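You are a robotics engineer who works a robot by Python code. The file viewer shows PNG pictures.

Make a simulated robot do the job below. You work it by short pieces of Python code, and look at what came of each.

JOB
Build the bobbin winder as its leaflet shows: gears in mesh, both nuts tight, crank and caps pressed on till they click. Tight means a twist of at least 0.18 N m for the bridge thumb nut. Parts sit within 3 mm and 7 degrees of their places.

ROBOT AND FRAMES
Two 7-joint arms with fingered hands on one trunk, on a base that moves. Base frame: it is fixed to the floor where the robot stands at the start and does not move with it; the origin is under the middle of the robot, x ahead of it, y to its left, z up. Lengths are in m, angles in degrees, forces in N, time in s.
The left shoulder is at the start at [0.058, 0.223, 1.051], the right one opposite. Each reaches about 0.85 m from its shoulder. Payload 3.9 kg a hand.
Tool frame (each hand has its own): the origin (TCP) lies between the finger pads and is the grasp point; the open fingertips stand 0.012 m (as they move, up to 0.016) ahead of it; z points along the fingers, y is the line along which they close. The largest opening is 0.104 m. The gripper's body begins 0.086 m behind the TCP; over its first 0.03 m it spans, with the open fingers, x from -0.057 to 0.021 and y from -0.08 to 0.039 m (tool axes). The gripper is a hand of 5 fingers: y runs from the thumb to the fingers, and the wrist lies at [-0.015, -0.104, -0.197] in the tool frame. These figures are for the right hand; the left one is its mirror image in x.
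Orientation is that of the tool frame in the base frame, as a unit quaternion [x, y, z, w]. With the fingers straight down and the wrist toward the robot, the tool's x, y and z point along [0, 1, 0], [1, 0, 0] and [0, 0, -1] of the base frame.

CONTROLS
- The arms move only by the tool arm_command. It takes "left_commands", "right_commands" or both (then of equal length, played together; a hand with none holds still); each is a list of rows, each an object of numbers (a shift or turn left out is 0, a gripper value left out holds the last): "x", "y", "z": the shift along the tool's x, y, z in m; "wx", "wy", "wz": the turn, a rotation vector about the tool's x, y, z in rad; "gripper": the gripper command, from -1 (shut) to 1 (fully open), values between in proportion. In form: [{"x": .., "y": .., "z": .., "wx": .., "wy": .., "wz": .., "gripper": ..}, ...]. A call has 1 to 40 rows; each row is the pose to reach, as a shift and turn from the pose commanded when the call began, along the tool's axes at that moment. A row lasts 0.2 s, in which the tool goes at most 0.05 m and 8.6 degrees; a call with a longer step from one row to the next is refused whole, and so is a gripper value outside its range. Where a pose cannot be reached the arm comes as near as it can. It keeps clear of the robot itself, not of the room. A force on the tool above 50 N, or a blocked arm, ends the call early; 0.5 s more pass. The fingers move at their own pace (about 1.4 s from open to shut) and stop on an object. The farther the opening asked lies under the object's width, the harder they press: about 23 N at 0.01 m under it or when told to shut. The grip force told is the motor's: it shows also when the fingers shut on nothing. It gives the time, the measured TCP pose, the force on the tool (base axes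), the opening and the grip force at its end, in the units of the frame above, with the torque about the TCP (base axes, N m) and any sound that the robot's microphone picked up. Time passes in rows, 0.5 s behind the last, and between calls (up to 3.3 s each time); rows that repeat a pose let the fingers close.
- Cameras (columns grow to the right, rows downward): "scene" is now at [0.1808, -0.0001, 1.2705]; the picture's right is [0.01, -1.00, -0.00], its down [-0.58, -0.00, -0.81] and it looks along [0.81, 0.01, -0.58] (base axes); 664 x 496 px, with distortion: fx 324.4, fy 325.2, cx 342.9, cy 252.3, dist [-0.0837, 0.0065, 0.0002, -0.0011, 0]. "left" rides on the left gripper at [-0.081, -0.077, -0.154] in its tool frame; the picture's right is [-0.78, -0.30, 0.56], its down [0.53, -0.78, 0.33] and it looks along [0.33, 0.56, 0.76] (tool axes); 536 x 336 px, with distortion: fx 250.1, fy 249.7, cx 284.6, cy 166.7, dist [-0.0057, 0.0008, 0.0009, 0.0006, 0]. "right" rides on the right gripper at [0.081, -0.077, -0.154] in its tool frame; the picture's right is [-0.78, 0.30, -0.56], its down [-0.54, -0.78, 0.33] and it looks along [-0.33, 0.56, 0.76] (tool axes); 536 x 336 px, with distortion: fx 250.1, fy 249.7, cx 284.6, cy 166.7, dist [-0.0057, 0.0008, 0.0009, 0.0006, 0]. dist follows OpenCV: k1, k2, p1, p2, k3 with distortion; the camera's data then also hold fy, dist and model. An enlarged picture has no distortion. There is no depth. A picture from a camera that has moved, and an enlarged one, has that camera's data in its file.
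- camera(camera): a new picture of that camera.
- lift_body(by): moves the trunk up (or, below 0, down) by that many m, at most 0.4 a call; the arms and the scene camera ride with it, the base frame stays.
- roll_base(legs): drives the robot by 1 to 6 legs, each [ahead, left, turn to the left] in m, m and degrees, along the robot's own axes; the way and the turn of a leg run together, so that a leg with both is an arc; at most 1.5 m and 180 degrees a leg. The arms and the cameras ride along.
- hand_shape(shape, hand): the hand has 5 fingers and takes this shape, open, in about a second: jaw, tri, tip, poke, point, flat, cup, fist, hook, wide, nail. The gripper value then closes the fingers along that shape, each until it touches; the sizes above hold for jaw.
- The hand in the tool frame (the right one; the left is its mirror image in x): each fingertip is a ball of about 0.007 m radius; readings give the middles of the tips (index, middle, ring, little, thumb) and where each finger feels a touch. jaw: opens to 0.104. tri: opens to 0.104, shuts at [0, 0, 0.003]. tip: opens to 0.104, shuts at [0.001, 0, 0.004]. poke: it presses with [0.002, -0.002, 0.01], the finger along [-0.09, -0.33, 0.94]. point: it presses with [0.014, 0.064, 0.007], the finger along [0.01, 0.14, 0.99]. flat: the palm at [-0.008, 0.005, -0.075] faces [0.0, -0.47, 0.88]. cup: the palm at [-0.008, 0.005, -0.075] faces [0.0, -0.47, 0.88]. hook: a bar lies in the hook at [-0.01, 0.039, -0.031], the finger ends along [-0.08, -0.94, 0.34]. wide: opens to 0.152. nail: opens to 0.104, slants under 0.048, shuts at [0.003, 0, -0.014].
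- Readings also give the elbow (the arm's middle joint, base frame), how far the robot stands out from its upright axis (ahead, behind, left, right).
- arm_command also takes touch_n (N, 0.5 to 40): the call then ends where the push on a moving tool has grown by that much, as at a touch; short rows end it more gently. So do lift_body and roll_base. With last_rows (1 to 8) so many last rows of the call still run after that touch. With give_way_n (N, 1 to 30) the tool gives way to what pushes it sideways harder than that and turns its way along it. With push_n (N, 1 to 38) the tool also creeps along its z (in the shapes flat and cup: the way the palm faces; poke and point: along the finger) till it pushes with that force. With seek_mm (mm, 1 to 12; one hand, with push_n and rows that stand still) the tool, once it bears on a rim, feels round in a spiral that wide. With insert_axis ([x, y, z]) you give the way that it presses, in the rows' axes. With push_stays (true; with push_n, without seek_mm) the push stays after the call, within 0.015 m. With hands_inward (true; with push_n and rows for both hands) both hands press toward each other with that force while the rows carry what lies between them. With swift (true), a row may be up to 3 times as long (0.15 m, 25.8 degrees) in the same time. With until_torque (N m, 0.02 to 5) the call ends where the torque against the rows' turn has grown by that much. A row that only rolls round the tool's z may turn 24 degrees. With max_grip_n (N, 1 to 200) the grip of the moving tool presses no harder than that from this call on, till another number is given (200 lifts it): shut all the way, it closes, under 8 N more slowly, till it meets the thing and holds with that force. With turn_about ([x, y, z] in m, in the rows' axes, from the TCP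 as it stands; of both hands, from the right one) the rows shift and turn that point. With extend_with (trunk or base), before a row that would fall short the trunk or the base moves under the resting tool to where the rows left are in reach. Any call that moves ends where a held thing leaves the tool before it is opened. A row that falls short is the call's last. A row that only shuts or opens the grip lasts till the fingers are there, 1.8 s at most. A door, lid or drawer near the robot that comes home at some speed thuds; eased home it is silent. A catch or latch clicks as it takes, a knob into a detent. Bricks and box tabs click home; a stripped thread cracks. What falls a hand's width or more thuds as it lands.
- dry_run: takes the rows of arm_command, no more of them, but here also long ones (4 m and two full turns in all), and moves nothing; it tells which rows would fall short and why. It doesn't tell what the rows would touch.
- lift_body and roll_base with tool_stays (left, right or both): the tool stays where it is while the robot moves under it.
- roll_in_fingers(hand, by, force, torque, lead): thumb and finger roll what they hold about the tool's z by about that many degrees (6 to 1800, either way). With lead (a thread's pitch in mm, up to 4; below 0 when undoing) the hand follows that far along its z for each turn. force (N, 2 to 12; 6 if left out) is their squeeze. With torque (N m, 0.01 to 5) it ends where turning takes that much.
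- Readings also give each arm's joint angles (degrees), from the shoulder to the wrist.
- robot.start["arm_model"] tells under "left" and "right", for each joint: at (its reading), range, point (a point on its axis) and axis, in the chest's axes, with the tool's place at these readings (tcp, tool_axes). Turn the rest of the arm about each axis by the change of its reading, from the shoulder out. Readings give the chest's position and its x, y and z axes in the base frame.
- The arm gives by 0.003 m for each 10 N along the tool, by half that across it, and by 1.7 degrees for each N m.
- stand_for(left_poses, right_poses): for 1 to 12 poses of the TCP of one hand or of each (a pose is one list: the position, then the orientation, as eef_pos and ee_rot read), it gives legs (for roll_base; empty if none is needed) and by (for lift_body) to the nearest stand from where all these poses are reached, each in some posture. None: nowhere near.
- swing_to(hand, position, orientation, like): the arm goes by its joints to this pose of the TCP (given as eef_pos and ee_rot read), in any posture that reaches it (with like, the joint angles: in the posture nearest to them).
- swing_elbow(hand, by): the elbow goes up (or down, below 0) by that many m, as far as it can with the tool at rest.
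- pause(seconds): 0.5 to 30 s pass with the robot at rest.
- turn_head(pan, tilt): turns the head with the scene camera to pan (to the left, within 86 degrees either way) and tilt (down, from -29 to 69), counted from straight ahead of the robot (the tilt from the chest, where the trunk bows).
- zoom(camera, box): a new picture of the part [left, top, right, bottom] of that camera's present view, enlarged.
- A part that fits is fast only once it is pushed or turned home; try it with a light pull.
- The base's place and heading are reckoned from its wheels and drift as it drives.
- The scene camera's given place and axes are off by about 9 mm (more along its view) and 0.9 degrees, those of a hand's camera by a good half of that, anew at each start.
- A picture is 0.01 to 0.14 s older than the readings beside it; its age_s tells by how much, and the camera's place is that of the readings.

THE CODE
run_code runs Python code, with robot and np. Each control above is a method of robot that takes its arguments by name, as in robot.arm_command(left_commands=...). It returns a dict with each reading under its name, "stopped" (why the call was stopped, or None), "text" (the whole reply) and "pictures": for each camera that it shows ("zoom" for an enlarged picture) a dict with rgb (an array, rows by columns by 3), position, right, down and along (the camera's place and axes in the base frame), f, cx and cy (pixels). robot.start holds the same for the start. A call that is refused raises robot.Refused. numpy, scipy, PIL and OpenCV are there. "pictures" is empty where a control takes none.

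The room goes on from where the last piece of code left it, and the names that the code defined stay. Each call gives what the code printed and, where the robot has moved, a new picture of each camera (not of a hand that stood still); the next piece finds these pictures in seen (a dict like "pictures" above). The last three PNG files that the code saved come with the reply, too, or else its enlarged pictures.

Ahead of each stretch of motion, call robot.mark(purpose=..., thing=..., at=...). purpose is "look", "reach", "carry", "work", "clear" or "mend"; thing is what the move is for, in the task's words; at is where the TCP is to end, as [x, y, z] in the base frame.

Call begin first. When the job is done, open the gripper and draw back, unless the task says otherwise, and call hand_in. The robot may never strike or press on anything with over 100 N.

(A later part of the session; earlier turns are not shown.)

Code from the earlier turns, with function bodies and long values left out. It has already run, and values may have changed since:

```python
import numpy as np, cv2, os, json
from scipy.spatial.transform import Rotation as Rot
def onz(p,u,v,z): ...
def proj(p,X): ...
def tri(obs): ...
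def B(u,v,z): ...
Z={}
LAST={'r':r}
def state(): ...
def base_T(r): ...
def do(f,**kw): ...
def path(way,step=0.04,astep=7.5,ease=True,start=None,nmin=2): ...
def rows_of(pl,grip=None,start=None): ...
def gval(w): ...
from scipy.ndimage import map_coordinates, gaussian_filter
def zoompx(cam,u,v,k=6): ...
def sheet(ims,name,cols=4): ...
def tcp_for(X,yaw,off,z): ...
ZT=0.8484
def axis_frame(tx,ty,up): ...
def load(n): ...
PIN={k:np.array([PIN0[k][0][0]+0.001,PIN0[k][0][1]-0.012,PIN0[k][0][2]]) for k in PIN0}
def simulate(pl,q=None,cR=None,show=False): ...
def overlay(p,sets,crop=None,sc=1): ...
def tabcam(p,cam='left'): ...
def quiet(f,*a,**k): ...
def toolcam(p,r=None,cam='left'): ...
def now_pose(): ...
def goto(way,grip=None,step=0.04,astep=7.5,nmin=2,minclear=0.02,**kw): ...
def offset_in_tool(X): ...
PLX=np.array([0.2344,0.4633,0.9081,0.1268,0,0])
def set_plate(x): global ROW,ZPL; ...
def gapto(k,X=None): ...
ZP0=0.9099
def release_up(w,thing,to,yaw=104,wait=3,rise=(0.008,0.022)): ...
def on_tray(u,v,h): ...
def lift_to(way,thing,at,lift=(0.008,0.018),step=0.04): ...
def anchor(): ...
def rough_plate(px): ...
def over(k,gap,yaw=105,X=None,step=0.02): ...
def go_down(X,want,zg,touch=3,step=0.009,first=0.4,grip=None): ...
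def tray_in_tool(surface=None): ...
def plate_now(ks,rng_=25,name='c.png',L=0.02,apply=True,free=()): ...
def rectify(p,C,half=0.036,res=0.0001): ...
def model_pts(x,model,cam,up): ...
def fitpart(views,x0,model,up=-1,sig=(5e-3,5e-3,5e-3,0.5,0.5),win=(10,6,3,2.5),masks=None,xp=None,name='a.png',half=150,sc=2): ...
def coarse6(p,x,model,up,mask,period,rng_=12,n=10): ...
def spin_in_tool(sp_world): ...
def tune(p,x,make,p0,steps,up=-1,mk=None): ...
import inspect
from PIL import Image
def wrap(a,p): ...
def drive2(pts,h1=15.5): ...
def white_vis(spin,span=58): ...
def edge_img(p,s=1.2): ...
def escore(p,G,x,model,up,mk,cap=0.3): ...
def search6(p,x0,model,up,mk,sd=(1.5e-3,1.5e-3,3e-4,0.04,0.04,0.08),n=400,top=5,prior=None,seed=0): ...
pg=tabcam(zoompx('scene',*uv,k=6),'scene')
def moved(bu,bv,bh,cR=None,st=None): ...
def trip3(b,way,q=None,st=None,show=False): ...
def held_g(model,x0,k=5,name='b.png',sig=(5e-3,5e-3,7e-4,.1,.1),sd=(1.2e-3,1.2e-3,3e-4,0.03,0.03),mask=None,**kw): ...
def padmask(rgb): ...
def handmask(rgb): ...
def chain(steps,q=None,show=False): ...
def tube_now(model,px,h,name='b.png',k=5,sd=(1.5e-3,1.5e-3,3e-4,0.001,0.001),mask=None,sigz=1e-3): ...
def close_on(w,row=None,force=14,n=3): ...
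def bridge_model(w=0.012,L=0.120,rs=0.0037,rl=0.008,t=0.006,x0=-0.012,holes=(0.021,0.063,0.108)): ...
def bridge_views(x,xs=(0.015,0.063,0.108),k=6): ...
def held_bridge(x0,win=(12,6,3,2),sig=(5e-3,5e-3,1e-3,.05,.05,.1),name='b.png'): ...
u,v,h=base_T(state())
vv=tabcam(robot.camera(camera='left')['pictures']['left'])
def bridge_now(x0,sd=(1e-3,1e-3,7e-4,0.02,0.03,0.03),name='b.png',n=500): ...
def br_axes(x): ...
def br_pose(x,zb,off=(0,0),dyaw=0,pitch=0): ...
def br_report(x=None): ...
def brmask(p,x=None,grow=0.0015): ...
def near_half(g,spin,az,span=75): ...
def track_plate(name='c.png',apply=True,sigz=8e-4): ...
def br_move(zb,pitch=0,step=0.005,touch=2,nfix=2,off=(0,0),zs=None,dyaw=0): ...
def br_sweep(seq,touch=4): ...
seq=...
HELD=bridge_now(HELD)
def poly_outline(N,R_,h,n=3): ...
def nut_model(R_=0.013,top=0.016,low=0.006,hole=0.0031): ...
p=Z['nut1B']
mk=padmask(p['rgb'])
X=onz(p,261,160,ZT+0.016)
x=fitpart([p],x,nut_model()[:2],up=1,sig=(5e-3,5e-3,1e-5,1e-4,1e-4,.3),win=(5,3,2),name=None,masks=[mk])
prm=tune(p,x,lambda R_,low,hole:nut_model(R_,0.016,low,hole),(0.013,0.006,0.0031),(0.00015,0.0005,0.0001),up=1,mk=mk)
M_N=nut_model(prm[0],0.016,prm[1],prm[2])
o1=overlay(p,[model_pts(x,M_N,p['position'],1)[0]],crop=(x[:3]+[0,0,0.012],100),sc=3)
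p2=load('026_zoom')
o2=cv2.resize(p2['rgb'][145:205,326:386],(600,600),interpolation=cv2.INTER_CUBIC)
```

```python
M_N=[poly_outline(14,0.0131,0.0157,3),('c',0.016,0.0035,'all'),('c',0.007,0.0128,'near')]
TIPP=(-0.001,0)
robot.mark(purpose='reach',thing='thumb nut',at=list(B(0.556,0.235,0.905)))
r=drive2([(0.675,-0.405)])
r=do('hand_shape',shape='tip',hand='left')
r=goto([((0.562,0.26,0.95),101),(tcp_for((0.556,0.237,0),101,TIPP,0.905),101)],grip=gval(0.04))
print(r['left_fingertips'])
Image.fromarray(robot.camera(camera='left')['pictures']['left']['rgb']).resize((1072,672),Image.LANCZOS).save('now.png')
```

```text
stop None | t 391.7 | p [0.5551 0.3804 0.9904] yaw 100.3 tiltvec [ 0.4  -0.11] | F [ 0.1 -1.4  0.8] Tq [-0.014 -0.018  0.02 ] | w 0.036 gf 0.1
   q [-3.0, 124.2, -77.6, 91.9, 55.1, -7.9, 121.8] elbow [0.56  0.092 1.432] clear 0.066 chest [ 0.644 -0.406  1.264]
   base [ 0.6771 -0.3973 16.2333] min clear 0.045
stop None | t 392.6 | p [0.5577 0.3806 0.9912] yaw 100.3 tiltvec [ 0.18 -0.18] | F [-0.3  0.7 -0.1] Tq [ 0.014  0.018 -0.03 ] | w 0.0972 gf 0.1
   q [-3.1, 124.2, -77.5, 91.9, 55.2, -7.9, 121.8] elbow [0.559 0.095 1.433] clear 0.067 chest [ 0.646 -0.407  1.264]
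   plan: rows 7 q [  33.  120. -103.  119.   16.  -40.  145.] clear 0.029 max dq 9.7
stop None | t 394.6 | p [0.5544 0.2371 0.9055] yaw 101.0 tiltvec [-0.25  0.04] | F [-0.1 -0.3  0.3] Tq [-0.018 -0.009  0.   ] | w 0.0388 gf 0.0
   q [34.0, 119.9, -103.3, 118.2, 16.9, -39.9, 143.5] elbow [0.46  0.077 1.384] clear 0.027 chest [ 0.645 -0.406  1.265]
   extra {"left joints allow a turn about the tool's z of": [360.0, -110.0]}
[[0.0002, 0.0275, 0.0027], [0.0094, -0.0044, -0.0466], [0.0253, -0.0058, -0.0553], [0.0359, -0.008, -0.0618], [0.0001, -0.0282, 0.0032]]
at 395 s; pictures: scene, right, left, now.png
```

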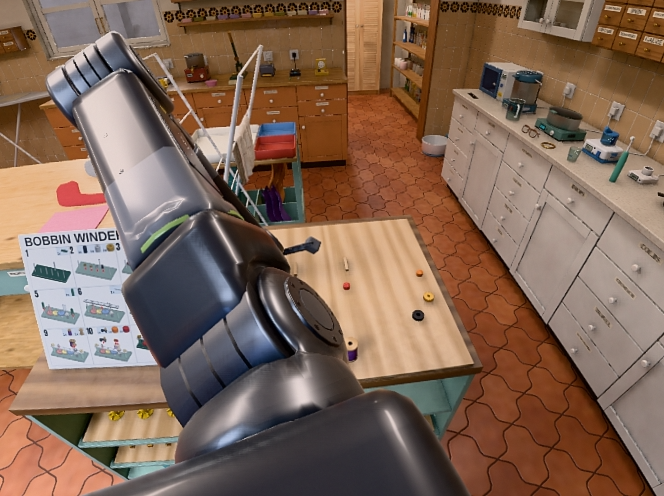

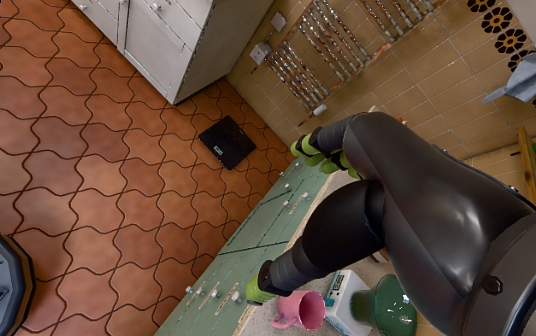

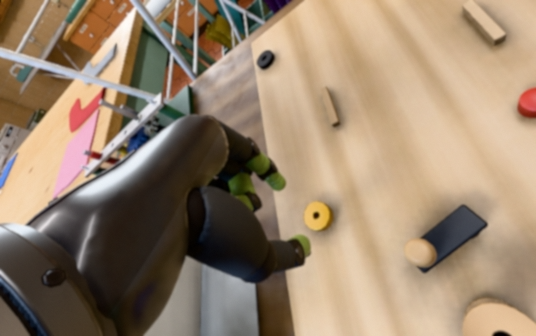

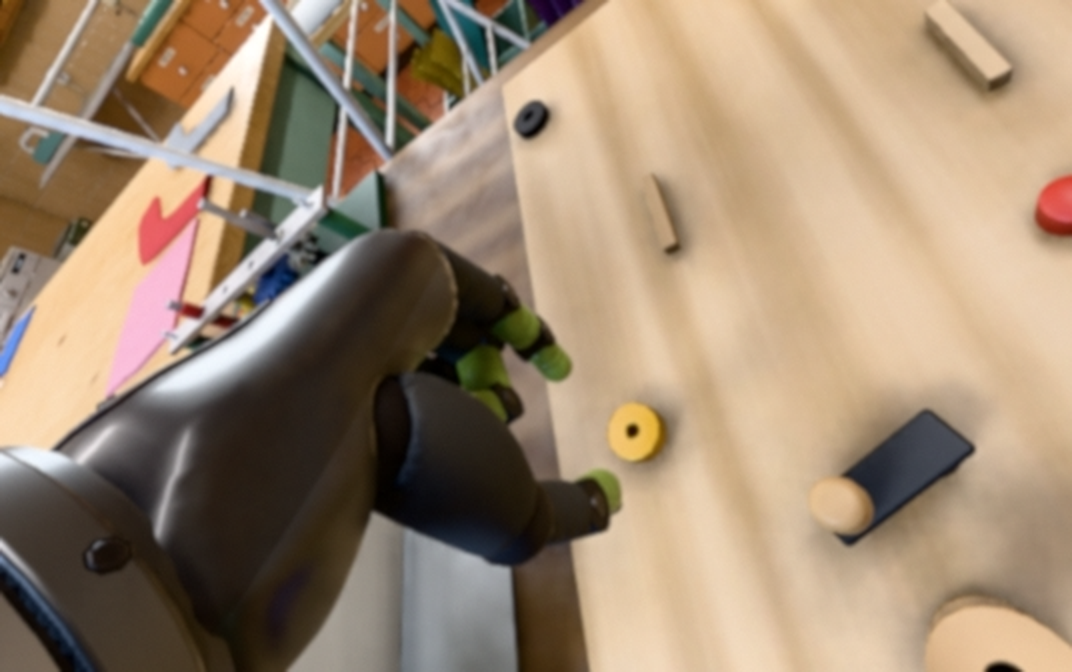

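```python
TIPP=(0.0,0.0)
Z['side1']=zoompx('left',128,135,4);Z['crankB']=tabcam(zoompx('left',446,238,4))
def nut_now(X,name='b.png',k=6):
    vv=tabcam(robot.camera(camera='left')['pictures']['left']);p=tabcam(zoompx('left',*proj(vv,X+[0,0,0.012])[0],k));mk=handmask(p['rgb']);LAST['part']=p
    x=coarse6(p,np.r_[X,0,0,0.],M_N,1,mk,2*np.pi/14,14,5)
    return fitpart([p],x,M_N,up=1,sig=(5e-3,5e-3,1e-5,1e-4,1e-4,.3),win=(4,2.5),half=130,name=name,masks=[mk])
xn=nut_now(on_tray(316,215.5,0.016),name=None);pA=LAST['part']
robot.mark(purpose='reach',thing='thumb nut',at=list(B(xn[0],xn[1],0.861)))
r=go_down(xn[:3]+[0,0,0],TIPP,0.8615,touch=3)
xn2=nut_now(xn[:3],name='b.png');pB=LAST['part']
for p,x in((pA,xn),(pB,xn2)):
    print('free z:',end=' ');fitpart([p],x,M_N,up=1,sig=(1e-2,1e-2,1e-2,1e-4,1e-4,.3),win=(4,2.5),name=None,masks=[handmask(p['rgb'])])
print(tri([(p,*proj(p,x[:3]+[0,0,0.016])[0]) for p,x in((pA,xn),(pB,xn2))]))
Image.fromarray(Z['side1']['rgb']).resize((1072,664),Image.LANCZOS).save('a.png')
```

```text
fit [562.6 240.6 848.4] tilt/spin [-0.  -0.   5.8] sd [0. 0. 0.] [0.  0.  1.7] med px 0.4 128
stop None | t 396.9 | p [0.5616 0.2379 0.8601] yaw 101.0 tiltvec [-0.25  0.04] | F [-0.5 -0.3 -0.6] Tq [0.005 0.013 0.03 ] | w 0.0392 gf 0.1
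   q [36.8, 111.7, -108.2, 113.3, 12.8, -42.4, 148.8] elbow [0.475 0.099 1.344] clear 0.039 chest [ 0.645 -0.406  1.265]
   extra {"left joints allow a turn about the tool's z of": [50.0, -110.0]}
fit [564.1 239.6 848.4] tilt/spin [-0.  -0.   1.6] sd [0. 0. 0.] [0.  0.  1.5] med px 0.64 127
free z: fit [561.3 241.5 845.3] tilt/spin [-0.  -0.   7.2] sd [0.4 0.3 0.8] [0. 0. 2.] med px 0.32 130
free z: fit [562.4 240.7 845.4] tilt/spin [-0.  -0.   5.5] sd [0.3 0.2 0.5] [0.  0.  2.5] med px 0.46 131
(array([0.5586, 0.2433, 0.8557]), [0.0001, 0.0001])
at 397 s; pictures: scene, left, b.png, a.png
```

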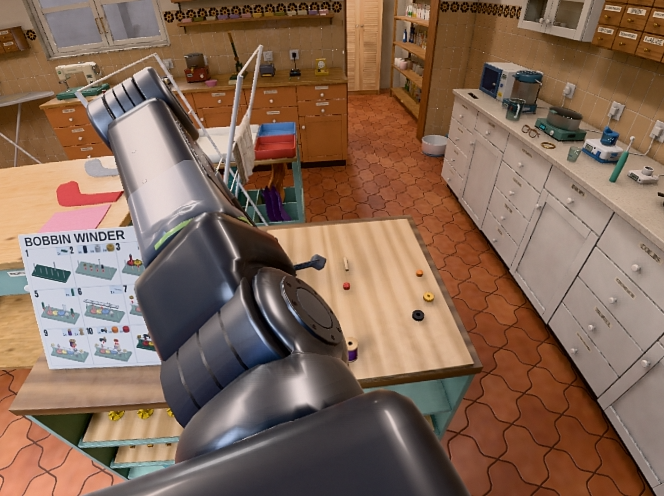

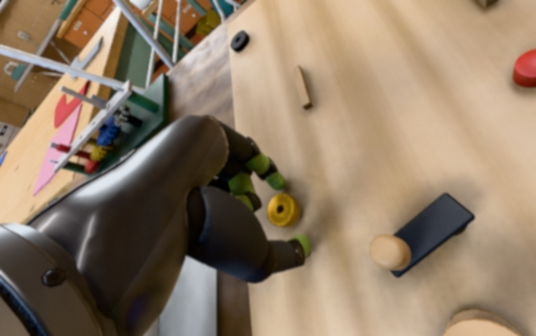

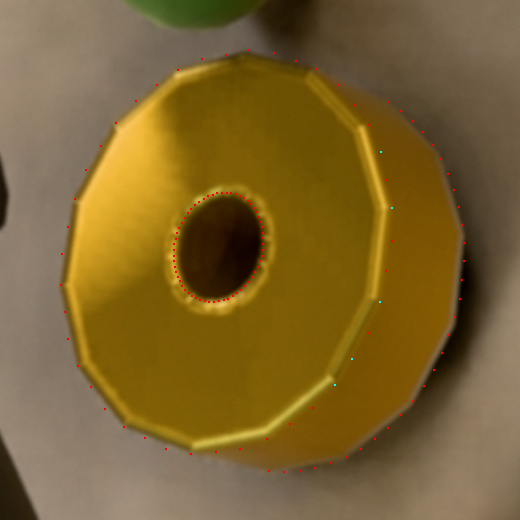

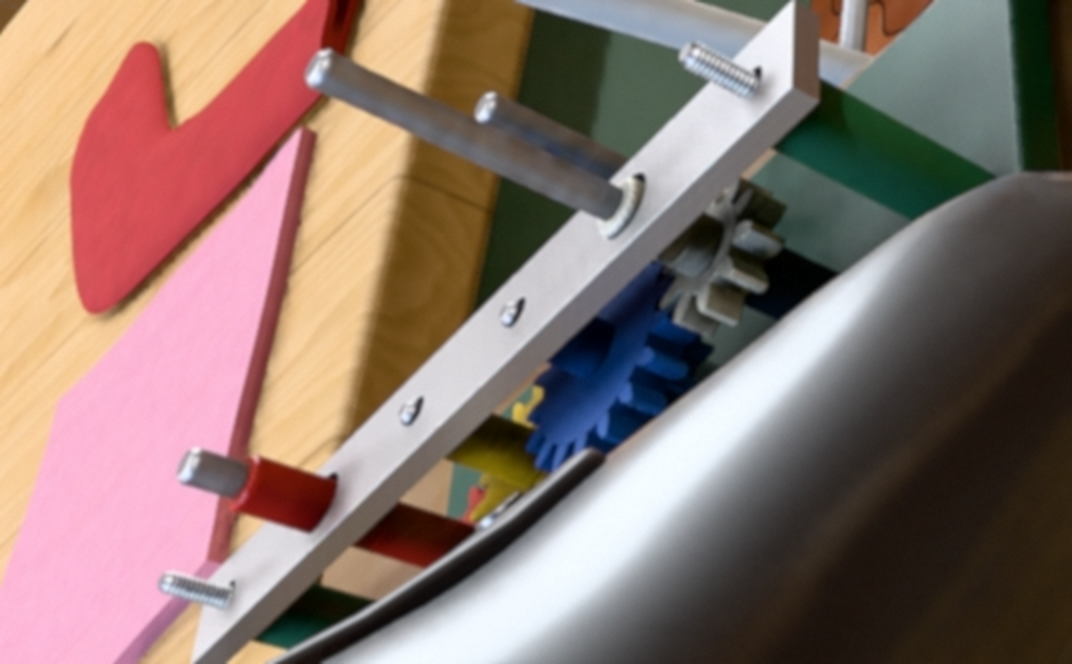

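```python
pC=tabcam(zoompx('left',258,205,3))
def edge_line(p,v0,v1,u0,rng=0.006):
    im=np.stack([gaussian_filter(p['rgb'][:,:,i].astype(float),1.0) for i in range(3)],2);us=np.arange(u0-rng,u0+rng,0.0001);prof=[]
    for v_ in np.linspace(v0,v1,40):
        P=proj(p,np.stack([us,np.full_like(us,v_),np.full_like(us,ZT)],1));prof.append(np.stack([map_coordinates(im[:,:,i],[P[:,1],P[:,0]],order=1,mode='nearest') for i in range(3)],1))
    return us,np.array(prof)
outs=[]
for p,c in((pC,(0.545,0.245)),(pg,(0.54,0.245))):
    outs.append(rectify(p,np.r_[c,ZT],half=0.04,res=0.00015));print(p['position'])
sheet(outs,'a.png',2)
for h_ in (0.008,0.010,0.013,0.016):
    print(h_,onz(pB,*proj(pB,xn2[:3]+[0,0,0.016])[0],ZT+h_).round(4),onz(pg,373/2-0.25,165/2-0.25,ZT+h_).round(4))
```

```text
[0.6621 0.177  1.0158]
[ 0.416  -0.2368  1.4637]
0.008 [0.559  0.2429 0.8564] [0.5581 0.242  0.8564]
0.01 [0.5603 0.242  0.8584] [0.5576 0.2404 0.8584]
0.013 [0.5622 0.2408 0.8614] [0.5569 0.238  0.8614]
0.016 [0.5641 0.2396 0.8644] [0.5562 0.2357 0.8644]
at 397 s; pictures: a.png
```

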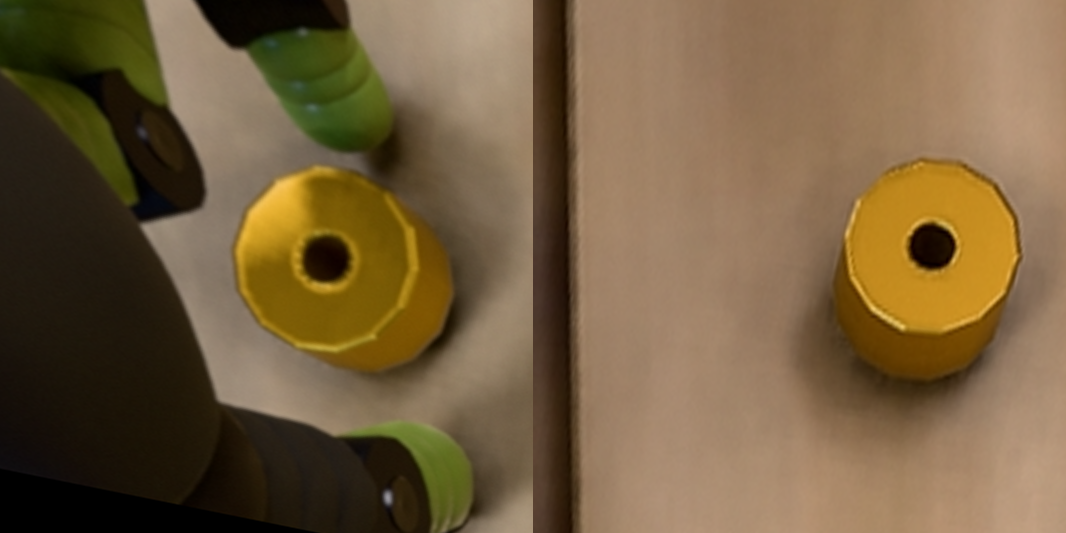

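```python
res=[]
for (u_,w_),(v0,v1) in (((238,100),(0.33,0.39)),((252,296),(0.185,0.205))):
    p=tabcam(zoompx('left',u_,w_,5));us,pr=edge_line(p,v0,v1,0.511,0.012);g=np.linalg.norm(np.gradient(pr,axis=1),axis=2);e=us[g.argmax(1)];res.append(((v0+v1)/2,np.median(e)));print(res[-1],e.std())
ue=np.interp(0.241,[res[1][0],res[0][0]],[res[1][1],res[0][1]]);print('edge',ue)
us,pr=edge_line(pg,0.22,0.26,0.507,0.004);print(np.c_[us,pr.mean(0)][::3].round(4))
```

```text
(0.36, np.float64(0.5102499999999988)) 0.004477510468998993
(0.195, np.float64(0.5135999999999984)) 0.005333326822912106
edge 0.5126660606060591
[[  0.503   55.5304  35.5575  20.2329]
 [  0.5033  52.2402  32.6914  17.2768]
 [  0.5036  49.226   30.1926  14.8585]
 [  0.5039  46.4414  27.9763  12.869 ]
 [  0.5042  43.9543  26.0208  11.1604]
 [  0.5045  42.3946  24.8082   9.9942]
 [  0.5048  43.4817  25.8846  10.651 ]
 [  0.5051  49.5818  31.4827  15.1506]
 [  0.5054  61.1919  42.0966  24.0273]
 [  0.5057  76.0139  55.5472  35.3675]
 [  0.506   91.1822  69.1434  46.8698]
 [  0.5063 105.9685  82.3313  58.2765]
 [  0.5066 120.8529  95.7293  70.3163]
 [  0.5069 134.8698 108.4552  82.0733]
 [  0.5072 145.6285 118.1557  91.1247]
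 [  0.5075 151.8663 123.5597  96.1206]
 [  0.5078 154.4815 125.5635  97.8941]
 [  0.5081 155.3574 126.0413  98.2893]
 [  0.5084 155.9196 126.421   98.6912]
 [  0.5087 156.5861 127.0793  99.441 ]
 [  0.509  157.2347 127.8271 100.3108]
 [  0.5093 157.69   128.4059 101.0203]
 [  0.5096 157.9476 128.7387 101.4673]
 [  0.5099 158.0912 128.8771 101.6975]
 [  0.5102 158.24   128.9419 101.8344]
 [  0.5105 158.4594 129.0468 102.0008]
 [  0.5108 158.7579 129.2356 102.2547]]
at 397 s; pictures: 1538_zoom.png, 1539_zoom.png
```

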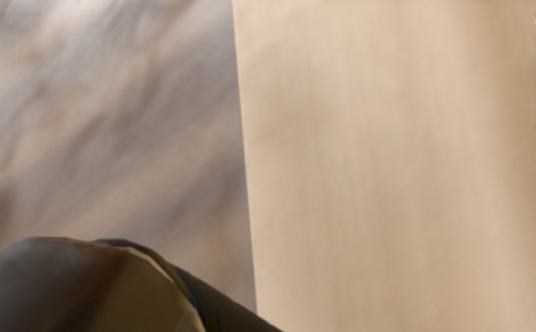

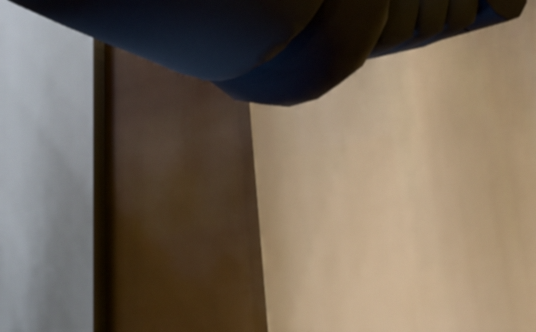

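```python
E=[]
for n,pts in (('1538_zoom',((233.5,10),(254.5,290))),('1539_zoom',((250,115),(266.5,320)))):
    p=tabcam(load(n))
    for q in pts: E.append(onz(p,*q,ZT))
E=np.array(E);print(E);cf=np.polyfit(E[:,1],E[:,0],1);ue=np.polyval(cf,0.242);print(ue,cf)
for h_ in (0.008,0.010,0.013,0.016):
    print(h_,round(onz(pB,*proj(pB,xn2[:3]+[0,0,0.016])[0],ZT+h_)[0]-ue,4),round(onz(pg,373/2-0.25,165/2-0.25,ZT+h_)[0]-0.5066,4))
```

```text
[[0.5092 0.4561 0.8484]
 [0.5104 0.3594 0.8484]
 [0.5135 0.194  0.8484]
 [0.514  0.165  0.8484]]
0.5126695969142814 [-0.0171  0.5168]
0.008 0.0463 0.0515
0.01 0.0476 0.051
0.013 0.0495 0.0503
0.016 0.0515 0.0496
at 397 s; pictures: none, as the robot has not moved
```

```python
M_N=[poly_outline(14,0.0131,0.0127,3),('c',0.013,0.0035,'all'),('c',0.004,0.0128,'near')]
def held_n(x0,name='b.png',sd=(1e-3,1e-3,2e-4,0.02,0.02,0.15),sigz=3e-4,model=None,n=300):
    model=model or M_N;v=toolcam(robot.camera(camera='left')['pictures']['left']);x0=np.array(x0,float)
    p=toolcam(zoompx('left',*proj(v,x0[:3]-[0,0,0.008])[0],6));mk=handmask(p['rgb']);LAST['held']=p
    x=search6(p,x0,model,-1,mk,sd=sd,n=n,top=3)
    return fitpart([p],x,model,sig=(5e-3,5e-3,sigz,.1,.1,.3),win=(3,2),half=150,sc=2,name=name,masks=[mk],xp=np.r_[x[:2],x0[2],x[3:]])
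ZS=[];zt=tray_in_tool();off=offset_in_tool(np.array([0.5624,0.2407,ZT]));print(off,zt)
H0=held_n(np.r_[off[:2],zt,0,0,spin_in_tool(xn2[5])],sd=(1e-3,1e-3,2e-4,0.002,0.002,0.15),name=None,sigz=6e-4)
row={'x':float(H0[0]),'y':float(H0[1])}
r=close_on(0.017,row,force=16)
H1=H0.copy();H1[:2]=0;H1=held_n(H1)
```

```text
[0.0014 0.002  0.0119] 0.011798976126587313
   search [np.float64(0.965), np.float64(0.965), np.float64(0.964)]
fit [ 1.2  1.7 11.8] tilt/spin [   1.7   -1.4 -175. ] sd [0.3 0.2 0.4] [0.6 0.6 2. ] med px 0.27 132
stop None | t 399.0 | p [0.5597 0.2405 0.86  ] yaw 101.0 tiltvec [-0.25  0.04] | F [-0.6 -0.1 -0.1] Tq [-0.023 -0.044  0.01 ] | w 0.021 gf 6.0
   q [36.8, 111.8, -108.4, 113.1, 12.7, -42.0, 148.9] elbow [0.472 0.098 1.346] clear 0.037 chest [ 0.645 -0.406  1.265]
   extra {'left_mean force': [0.19, -0.15, 0.05], 'left_touch': [[0.0014, 0.0134, 0.004], None, None, None, [0.0, -0.0123, 0.0034]], 'right_mean force': [0.31, 0.08, -0.18], "left joints allow a turn about the tool's z of": [360.0, -110.0]}
   tips [[-0.0004, 0.018, 0.0043], [0.0077, -0.0036, -0.0554], [0.0247, -0.0063, -0.0627], [0.0364, -0.0063, -0.0692], [0.0001, -0.0169, 0.0028]]
   search [np.float64(0.818), np.float64(0.815), np.float64(0.812)]
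fit [-0.4 -0.6 11.8] tilt/spin [   2.2   -1.8 -176. ] sd [0.2 0.2 0.3] [0.7 0.6 2.4] med px 0.25 109
at 399 s; pictures: scene, left, b.png
```

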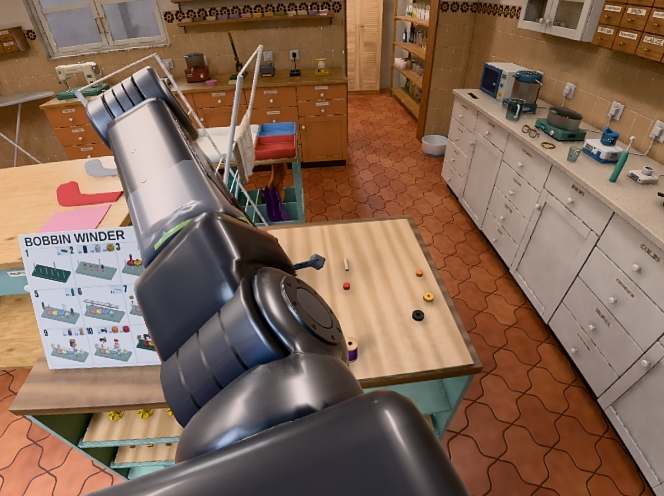

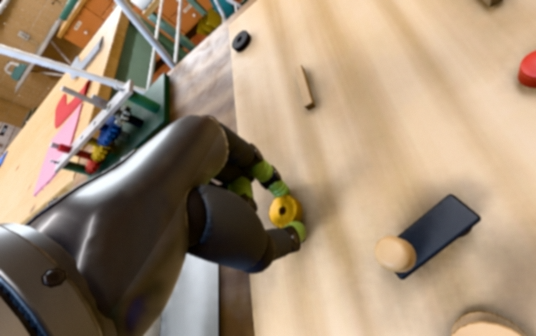

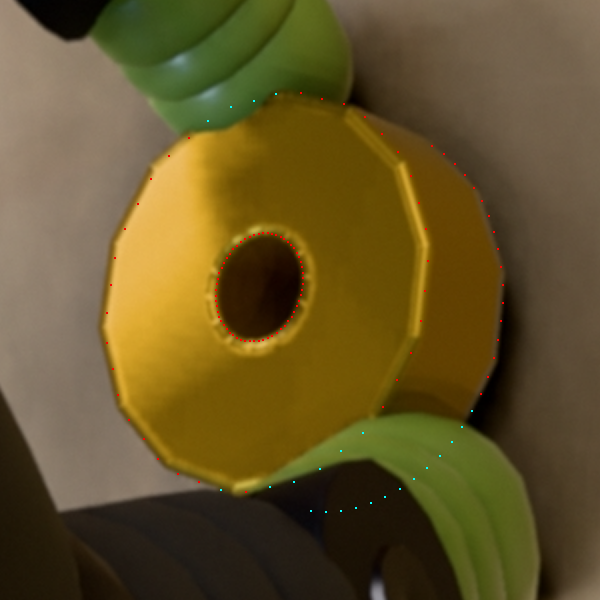

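```python
def nut_model(R_=0.0131,low=0.004,hole=0.0035,top=0.013,spin=0.0):
    a=poly_outline(14,R_,top-0.0004,3);b=poly_outline(14,R_,low,3);ang=np.arctan2(b[1][:,1],b[1][:,0])+spin;k=np.abs(wrap(ang-np.radians(205),2*np.pi))<np.radians(55)
    ang=np.arctan2(a[1][:,1],a[1][:,0])+spin;k2=np.abs(wrap(ang-np.radians(215),2*np.pi))>np.radians(70)
    c=poly_outline(14,R_-0.0004,top,3)
    return [('p',np.vstack([a[1][k2],b[1][k]]),np.vstack([a[2][k2],b[2][k]])),('c',top-0.0003,hole,'all')]
p=LAST['held'];mk=handmask(p['rgb']);G=edge_img(p,1.0);bst=None
for sp in np.radians(np.arange(-188,-162,3)):
    m=nut_model(spin=sp);x=quiet(fitpart,[p],np.r_[H1[:3],0,0,sp],m,sig=(5e-3,5e-3,1e-5,1e-4,1e-4,.05),win=(4,2.5),name=None,masks=[mk]);s=escore(p,G,x,m,-1,mk,1.0)
    if bst is None or s>bst[0]: bst=(s,x)
x=bst[1]
for it in range(2):
    prm=tune(p,x,lambda R_,low,hole:nut_model(R_,low,hole,spin=x[5]),(0.0131,0.004,0.0035),(0.0001,0.0003,0.0001),up=-1,mk=mk);m=nut_model(*prm,spin=x[5]);print(prm)
    x=fitpart([p],x,m,sig=(5e-3,5e-3,1e-5,1e-4,1e-4,.05),win=(3,2),name=None,masks=[mk])
NUTP=tuple(prm);M_N=m;H1=held_n(x)
```

```text
[0.013  0.0037 0.0035]
fit [ 0.1 -0.  11.8] tilt/spin [   0.   -0. -175.] sd [0.  0.1 0. ] [0.  0.  1.9] med px 0.38 89
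[0.0128 0.0034 0.0034]
fit [ 0.1  0.  11.8] tilt/spin [   0.    -0.  -175.1] sd [0. 0. 0.] [0.  0.  1.8] med px 0.28 92
   search [np.float64(0.938), np.float64(0.927), np.float64(0.927)]
fit [-0.3  0.  11.7] tilt/spin [   0.    -1.7 -176.8] sd [0.2 0.2 0.3] [0.9 0.7 2.1] med px 0.19 94
at 399 s; pictures: b.png
```

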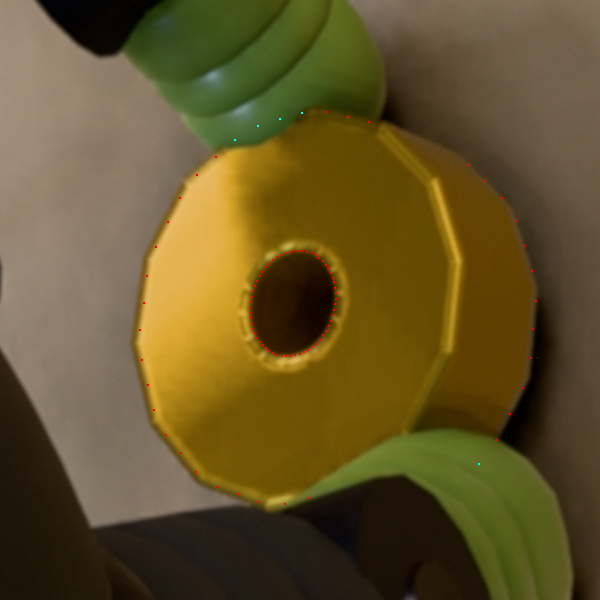

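```python
exec(inspect.getsource(lift_to).replace("minclear=0.02)","minclear=0.02,grip=None)").replace("rows_of(pl,start=st)","rows_of(pl,grip,start=st)"))
u,v,h=base_T(state());H1=x.copy()
r=lift_to([((0.565,0.26,0.93),101),((u-0.11,v+0.782,0.995),102)],'thumb nut',(PIN[1][0],PIN[1][1],0.921),lift=(0.002,0.008,0.018),grip=gval(0.0135))
HELD=held_n(H1,name=None);assert r['left_gripper_width']>0.017
r=drive2([(0.245,-0.322)])
HELD=held_n(HELD)
vv=tabcam(robot.camera(camera='left')['pictures']['left'])
print({k:proj(vv,PIN[k])[0].round(0) for k in PIN})
Image.fromarray(vv['rgb']).resize((1072,672),Image.LANCZOS).save('now.png')
```

```text
Traceback (most recent call last):
  File "code243", line 1, in <module>
    exec(inspect.getsource(lift_to).replace("minclear=0.02)","minclear=0.02,grip=None)").replace("rows_of(pl,start=st)","rows_of(pl,grip,start=st)"))
         ~~~~~~~~~~~~~~~~~^^^^^^^^^
OSError: could not get source code
at 399 s; pictures: none, as the robot has not moved
```

```python
def lift_to(way,thing,at,lift=(0.008,0.018),step=0.04,minclear=0.02,grip=None):
    robot.mark(purpose='carry',thing=thing,at=list(B(*at)))
    st=now_pose();pl=[(st[0]+[0,0,h],st[1]) for h in lift];pl+=path(way,start=pl[-1],step=step);q,m,mx=simulate(pl);print('   plan',q.round(0),m,mx);assert m>minclear
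    return do('arm_command',left_commands=rows_of(pl,grip,start=st))
u,v,h=base_T(state());H1=x.copy()
r=lift_to([((0.565,0.26,0.93),101),((u-0.11,v+0.782,0.995),102)],'thumb nut',(PIN[1][0],PIN[1][1],0.921),lift=(0.002,0.008,0.018),grip=gval(0.0135))
HELD=held_n(H1,name=None);assert r['left_gripper_width']>0.017
r=drive2([(0.245,-0.322)])
HELD=held_n(HELD)
vv=tabcam(robot.camera(camera='left')['pictures']['left'])
print({k:proj(vv,PIN[k])[0].round(0) for k in PIN})
Image.fromarray(vv['rgb']).resize((1072,672),Image.LANCZOS).save('now.png')
```

```text
plan [  1. 123. -75.  92.  68. -14. 107.] 0.039 10.4
stop None | t 401.6 | p [0.5654 0.3858 0.9935] yaw 102.1 tiltvec [0.47 0.04] | F [ 0.   0.4 -0.1] Tq [0.018 0.009 0.   ] | w 0.019 gf 5.9
   q [-2.1, 123.7, -75.5, 91.4, 65.1, -11.1, 112.8] elbow [0.557 0.092 1.429] clear 0.078 chest [ 0.647 -0.406  1.264]
   extra {'left_touch': [[0.0008, 0.013, 0.0046], None, None, None, [0.0013, -0.0121, 0.0022]], "left joints allow a turn about the tool's z of": [110.0, -110.0]}
   search [np.float64(0.889), np.float64(0.889), np.float64(0.884)]
fit [ 0.4 -0.3 11.9] tilt/spin [   0.8   -2.  -175.9] sd [0.2 0.3 0.3] [1.  0.8 2.6] med px 0.19 88
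stop None | t 404.9 | p [0.1306 0.4554 0.9918] yaw 101.9 tiltvec [0.4  0.25] | F [-0.2 -0.1 -1.7] Tq [ 0.026 -0.032  0.03 ] | w 0.0189 gf 5.8
   q [-1.7, 123.7, -75.6, 91.5, 64.8, -11.4, 113.0] elbow [0.117 0.165 1.43 ] clear 0.093 chest [ 0.208 -0.336  1.265]
   extra {'left_touch': [[0.0011, 0.0133, 0.0039], None, None, None, [0.0006, -0.013, 0.0019]]}
   base [ 0.2388 -0.3268 16.1333] min clear 0.047
   search [np.float64(0.889), np.float64(0.885), np.float64(0.879)]
fit [ 0.2 -0.6 11.9] tilt/spin [   1.5   -2.3 -178.7] sd [0.2 0.3 0.3] [0.9 0.7 2.6] med px 0.22 87
{1: array([324., 225.]), 2: array([375., 212.]), 3: array([414., 191.]), 4: array([465., 169.]), 5: array([521., 152.]), 6: array([608., 104.]), 7: array([427., 112.])}
at 405 s; pictures: scene, right, left, b.png, now.png
```

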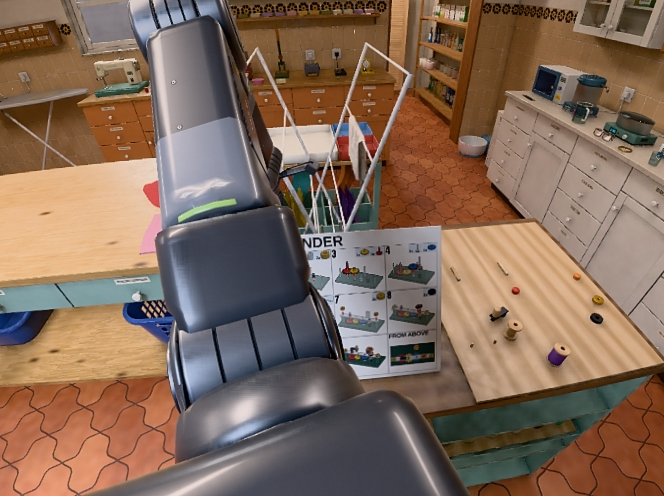

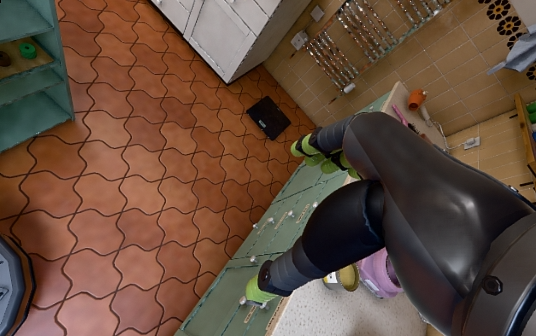

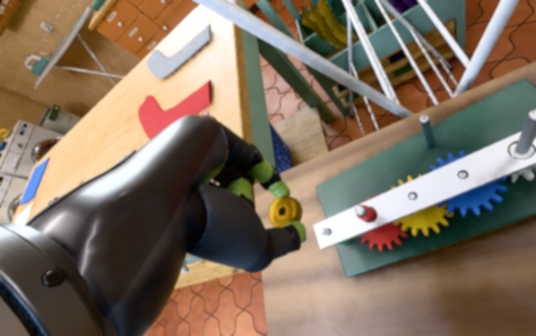

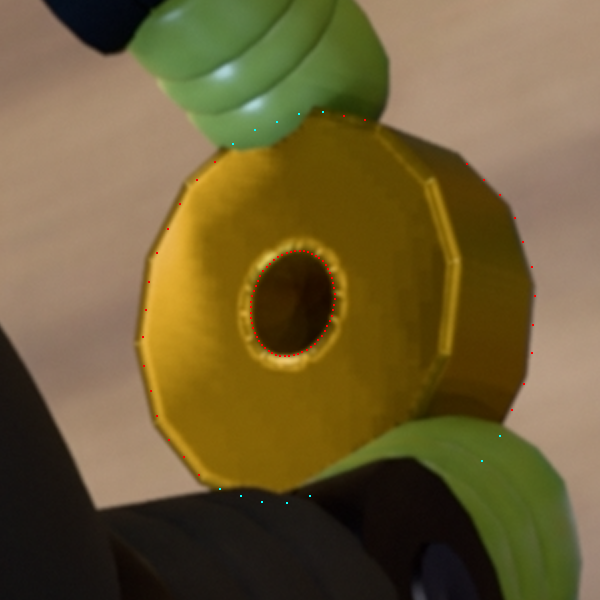

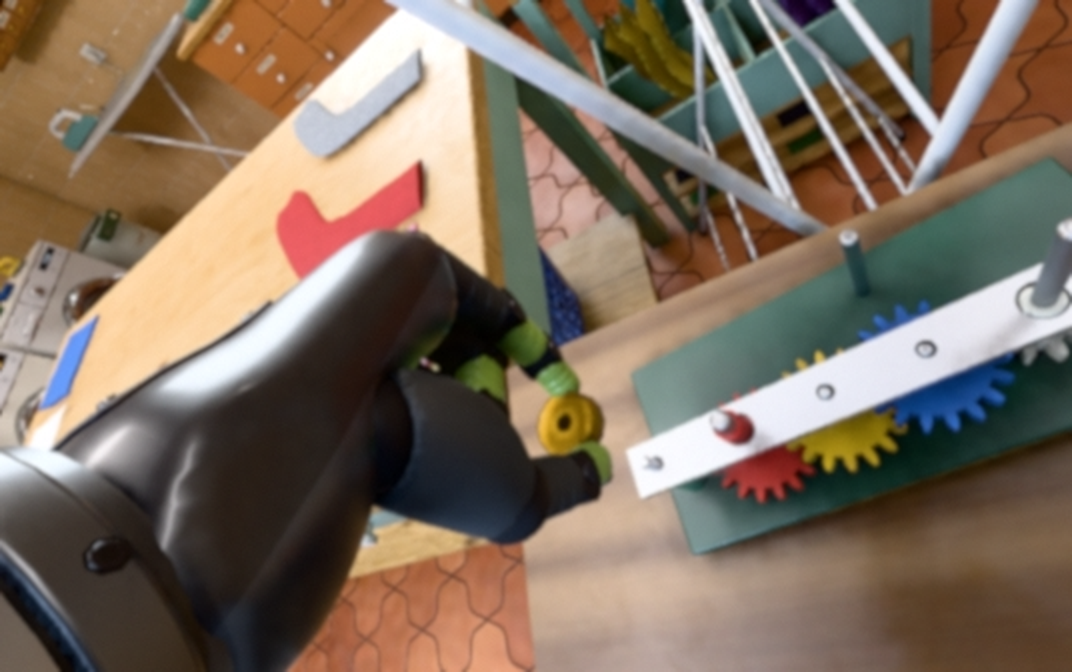

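```python
rough_plate({1:(323,230),3:(412,195),4:(463,174),7:(424,118)})
plate_now([1,3,4,7],L=0.002);anchor()
def brm(side,x0=0.075):
    P=[];D=[]
    for x in np.linspace(x0,0.120,30):
        for y in(0.013,-0.013): P.append([side*x,y,0.006]);D.append([1.,0,0])
    for y in np.linspace(-0.011,0.011,16): P.append([side*0.122,y,0.006]);D.append([0,1.,0])
    return [('p',np.array(P),np.array(D))]
v_=tabcam(robot.camera(camera='left')['pictures']['left']);xb=np.r_[PLX[:2],PLX[2]-0.0075,0,0,PLX[3]]
P=[];D=[]
for x in np.linspace(-0.120,0.04,120):
    for y in(0.013,-0.013): P.append([x,y,0.006]);D.append([1.,0,0])
for y in np.linspace(-0.011,0.011,16): P.append([-0.122,y,0.006]);D.append([0,1.,0])
for x in (-0.021,0.021):
    for a in np.linspace(0,2*np.pi,20,endpoint=False): P.append([x+0.0037*np.cos(a),0.0037*np.sin(a),0.006]);D.append([-np.sin(a),np.cos(a),0])
M_BL=[('p',np.array(P),np.array(D))]
ps=[tabcam(zoompx('left',u_,w_,6)) for u_,w_ in((340,228),(410,195),(470,170))]
xb=fitpart(ps,xb,M_BL,up=1,sig=(2e-3,2e-3,1e-3,2e-3,2e-3,.01),win=(6,3,2),name=None,masks=[padmask(p['rgb']) for p in ps])
Rr=Rot.from_rotvec([0,0,-PLX[3]]).as_matrix();BRL=np.r_[Rr@(xb[:3]-PLX[:3]),xb[5]-PLX[3]];print(BRL[:3]*1e3,np.degrees(BRL[3]))
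sheet([overlay(p,[model_pts(xb,M_BL,p['position'],1)[0]],sc=1) for p in ps],'b.png',2)
for y0 in (120,110):
    chain([('a',[((0.132,0.456,0.935),y0),((0.132,0.456,0.925),y0)]),('a',[((0.132,0.456,0.924),y0-60)])])
```

```text
rough [0.2351 0.4658] 7.276711214898833
   plate [0.2347 0.4652 0.9099] row 7.33 tilt [ 0.06 -0.05] moved [-0.4 -0.7  0. ] resid [-0.6 -0.6  1.4 -0.1  0.4  0.1 -1.4  0.5  0.   0.1  0.3 -0.3] 
   reframed: base [ 0.2359 -0.3233 15.5992] tcp [0.135  0.4599 0.9918]
fit [239.6 469.5 901.4] tilt/spin [-0.   0.   6.8] sd [0.1 0.1 0.2] [0.1 0.1 0. ] med px 0.2 310
[ 0.4989  0.7844 -8.5368] 0.04918239450938825
  arm rows 5 q [ -5. 113. -68.  87.  68. -29. 123.] elbow [0.12 0.2  1.37] clear 0.068 margin 34 dq 5.4
  arm rows 10 q [  46.  114. -107.   79.    7.    9.  114.] elbow [0.02 0.17 1.34] clear 0.061 margin 33 dq 9.6
  arm rows 2 q [  3. 113. -75.  88.  58. -24. 123.] elbow [0.1  0.19 1.37] clear 0.063 margin 34 dq 7.9
  arm rows 11 q [  51.  113. -111.   74.    8.   18.  103.] elbow [0.01 0.17 1.33] clear 0.061 margin 34 dq 7.9
at 405 s; pictures: c.png, b.png
```

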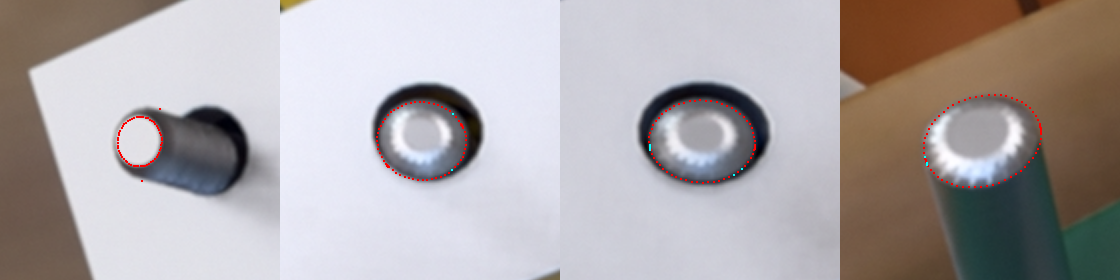

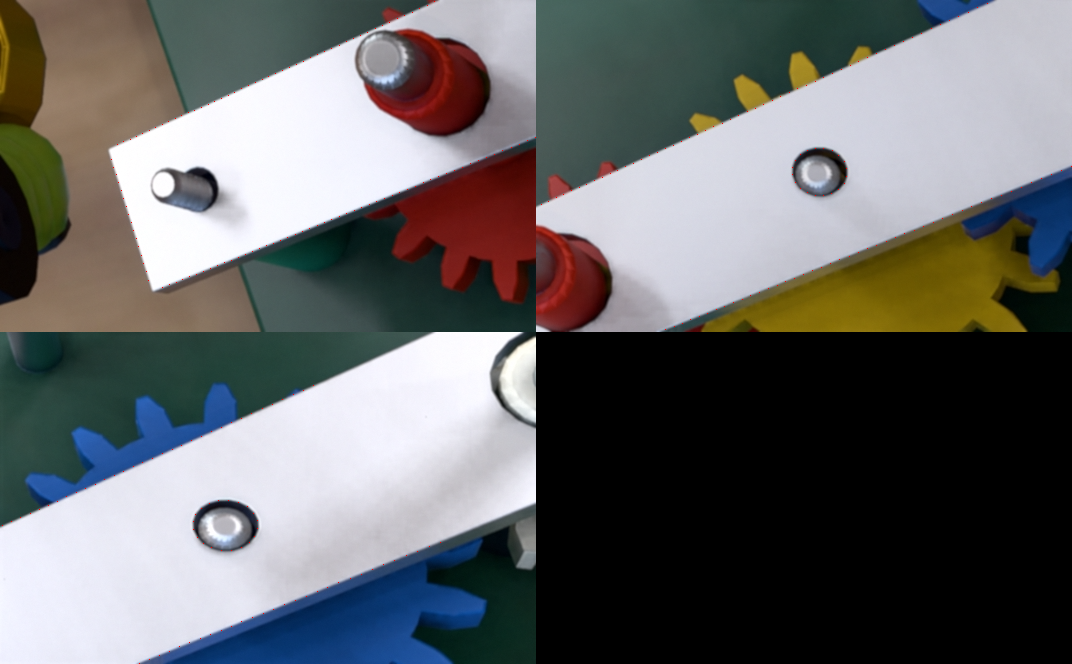

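```python
BIAS=np.radians([0.4,-1.7])
def fixb(x,h):
    """keep the well seen top centre, and hang the bottom under it by the unbiased tilt"""
    top=x[:3]+axis_frame(x[3],x[4],-1)[2]*h;y=x.copy();y[:3]=top-axis_frame(x[3]-BIAS[0],x[4]-BIAS[1],-1)[2]*h;return y
def track_bridge(model=None,xs=(-0.095,-0.03,0.02),name='c.png',extra=None):
    model=model or M_BL;Rr=Rot.from_rotvec([0,0,PLX[3]]).as_matrix();x0=np.r_[PLX[:3]+Rr@BRL[:3],0,0,PLX[3]+BRL[3]]
    v_=tabcam(robot.camera(camera='left')['pictures']['left']);ps=[]
    for s in xs:
        uv=proj(v_,x0[:3]+Rr@[s,0,0.006])[0]
        if 0<uv[0]<536 and 0<uv[1]<336: ps.append(tabcam(zoompx('left',*uv,6)))
    def msk(p):
        a=p['rgb'].astype(float);y=(a[...,0]>a[...,2]*2.2)&(a[...,1]>a[...,2]*1.6)&(a[...,0]>a[...,1]*1.15);return handmask(p['rgb'])
    mks=[msk(p) for p in ps];x0=search6(ps[0],x0,model,1,mks[0],sd=(1.2e-3,1.2e-3,1e-4,1e-5,1e-5,1e-4),n=150,top=2)
    x=fitpart(ps,x0,model,up=1,sig=(3e-3,3e-3,8e-4,2e-3,2e-3,.003),win=(5,2.5),name=None,masks=mks,xp=np.r_[x0[:2],ZP0+BRL[2],0,0,PLX[3]+BRL[3]])
    if name: sheet([overlay(p,[model_pts(x,model,p['position'],1)[0]],sc=1) for p in ps],name,2)
    a=x[5]-BRL[3];c=x[:3]-Rot.from_rotvec([0,0,a]).as_matrix()@BRL[:3];print('   plate moved',((c-PLX[:3])*1e3).round(2),'row %.2f'%np.degrees(a));set_plate(np.r_[c,a,0,0])
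RAW=HELD.copy();HELD=fixb(RAW,0.013)
robot.mark(purpose='carry',thing='thumb nut',at=list(B(PIN[1][0],PIN[1][1],0.925)))
r=over(1,0.006,yaw=110)
RAW=held_n(RAW);HELD=fixb(RAW,0.013)
track_bridge();d=gapto(1)
```

```text
plan: rows 5 q [  2. 115. -74.  90.  58. -25. 123.] clear 0.067 max dq 4.1
stop None | t 406.3 | p [0.1318 0.4569 0.9384] yaw 109.9 tiltvec [-0.77  0.67] | F [ 0.3 -1.4 -0.1] Tq [ 0.005  0.013 -0.01 ] | w 0.0189 gf 5.6
   q [3.7, 114.9, -74.6, 89.8, 58.2, -25.1, 121.7] elbow [0.106 0.188 1.385] clear 0.067 chest [ 0.206 -0.332  1.264]
   extra {'left_touch': [[0.0011, 0.0123, 0.0036], None, None, None, [0.0026, -0.0124, 0.0032]], "left joints allow a turn about the tool's z of": [120.0, -110.0]}
   search [np.float64(0.884), np.float64(0.884), np.float64(0.879)]
fit [ 0.4 -0.5 11.9] tilt/spin [   1.3   -2.1 -177. ] sd [0.2 0.3 0.3] [0.9 0.8 2.5] med px 0.18 88
   search [np.float64(0.272), np.float64(0.272)]
fit [238.9 469.3 901.2] tilt/spin [0.  0.  6.9] sd [0.1 0.1 0.2] [0.1 0.1 0. ] med px 0.16 226
   plate moved [-0.71 -0.26 -0.22] row 6.81
   pin - part (mm) [-2.44  0.46 -6.61] lean [0.1 0. ]
at 406 s; pictures: scene, left, b.png, c.png
```

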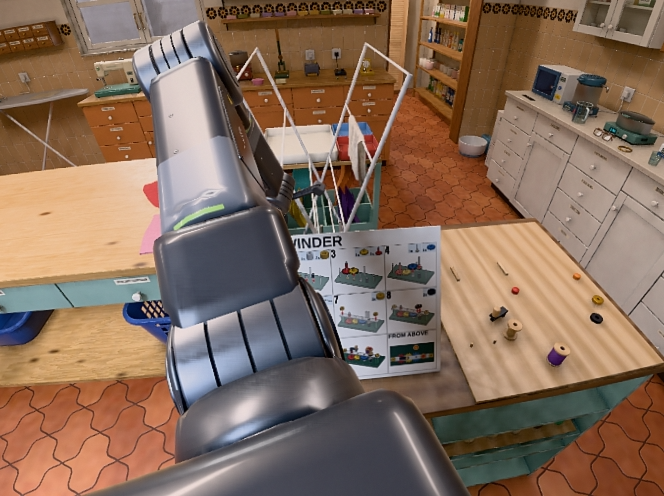

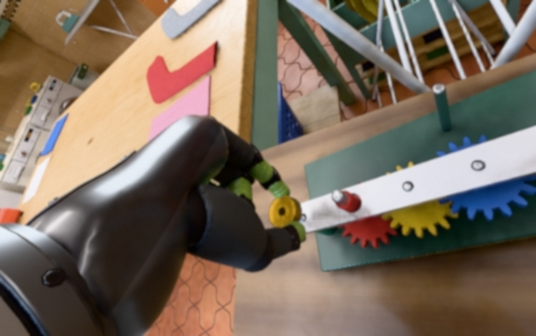

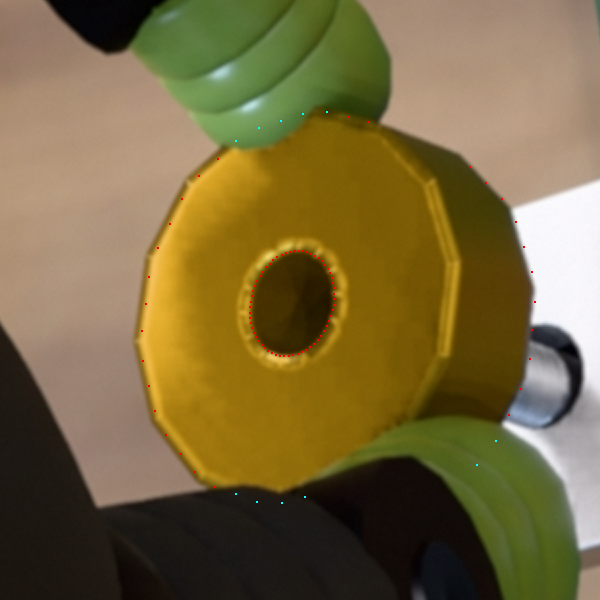

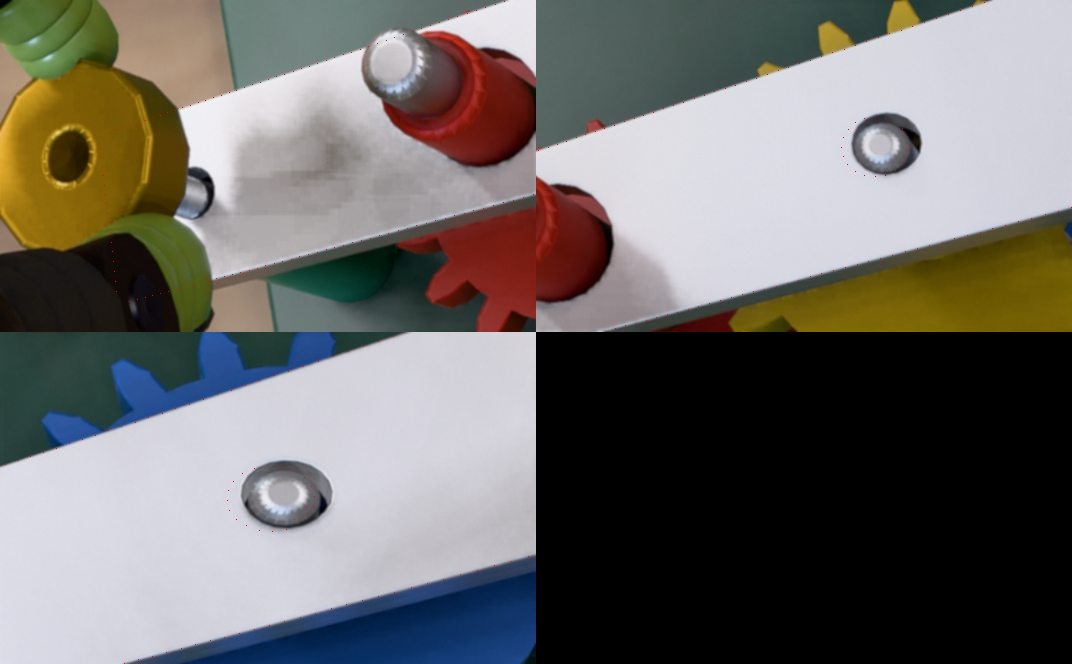

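```python
import inspect
print(PLX, {k:PIN[k].round(4) for k in PIN})
pc=robot.camera(camera='left')['pictures']['left']
Image.fromarray(pc['rgb']).resize((1072,672),Image.LANCZOS).save('a.png')
v=tabcam(pc)
for k in PIN: print(k, proj(v,PIN[k]).round(1))
```

```text
[0.2385 0.4684 0.9097 0.1189 0.     0.    ] {1: array([0.1312, 0.4556, 0.9207]), 2: array([0.1759, 0.461 , 0.8937]), 3: array([0.2176, 0.4659, 0.9097]), 4: array([0.2593, 0.4709, 0.9097]), 5: array([0.301 , 0.4759, 0.8937]), 6: array([0.3457, 0.4813, 0.9207]), 7: array([0.2524, 0.5289, 0.9197])}
1 [[292.8 215.9]]
2 [[356.1 207.9]]
3 [[404.9 186.9]]
4 [[475.1 166. ]]
5 [[557.8 150.5]]
6 [[712.6  87. ]]
7 [[436.4  88.2]]
at 406 s; pictures: a.png
```

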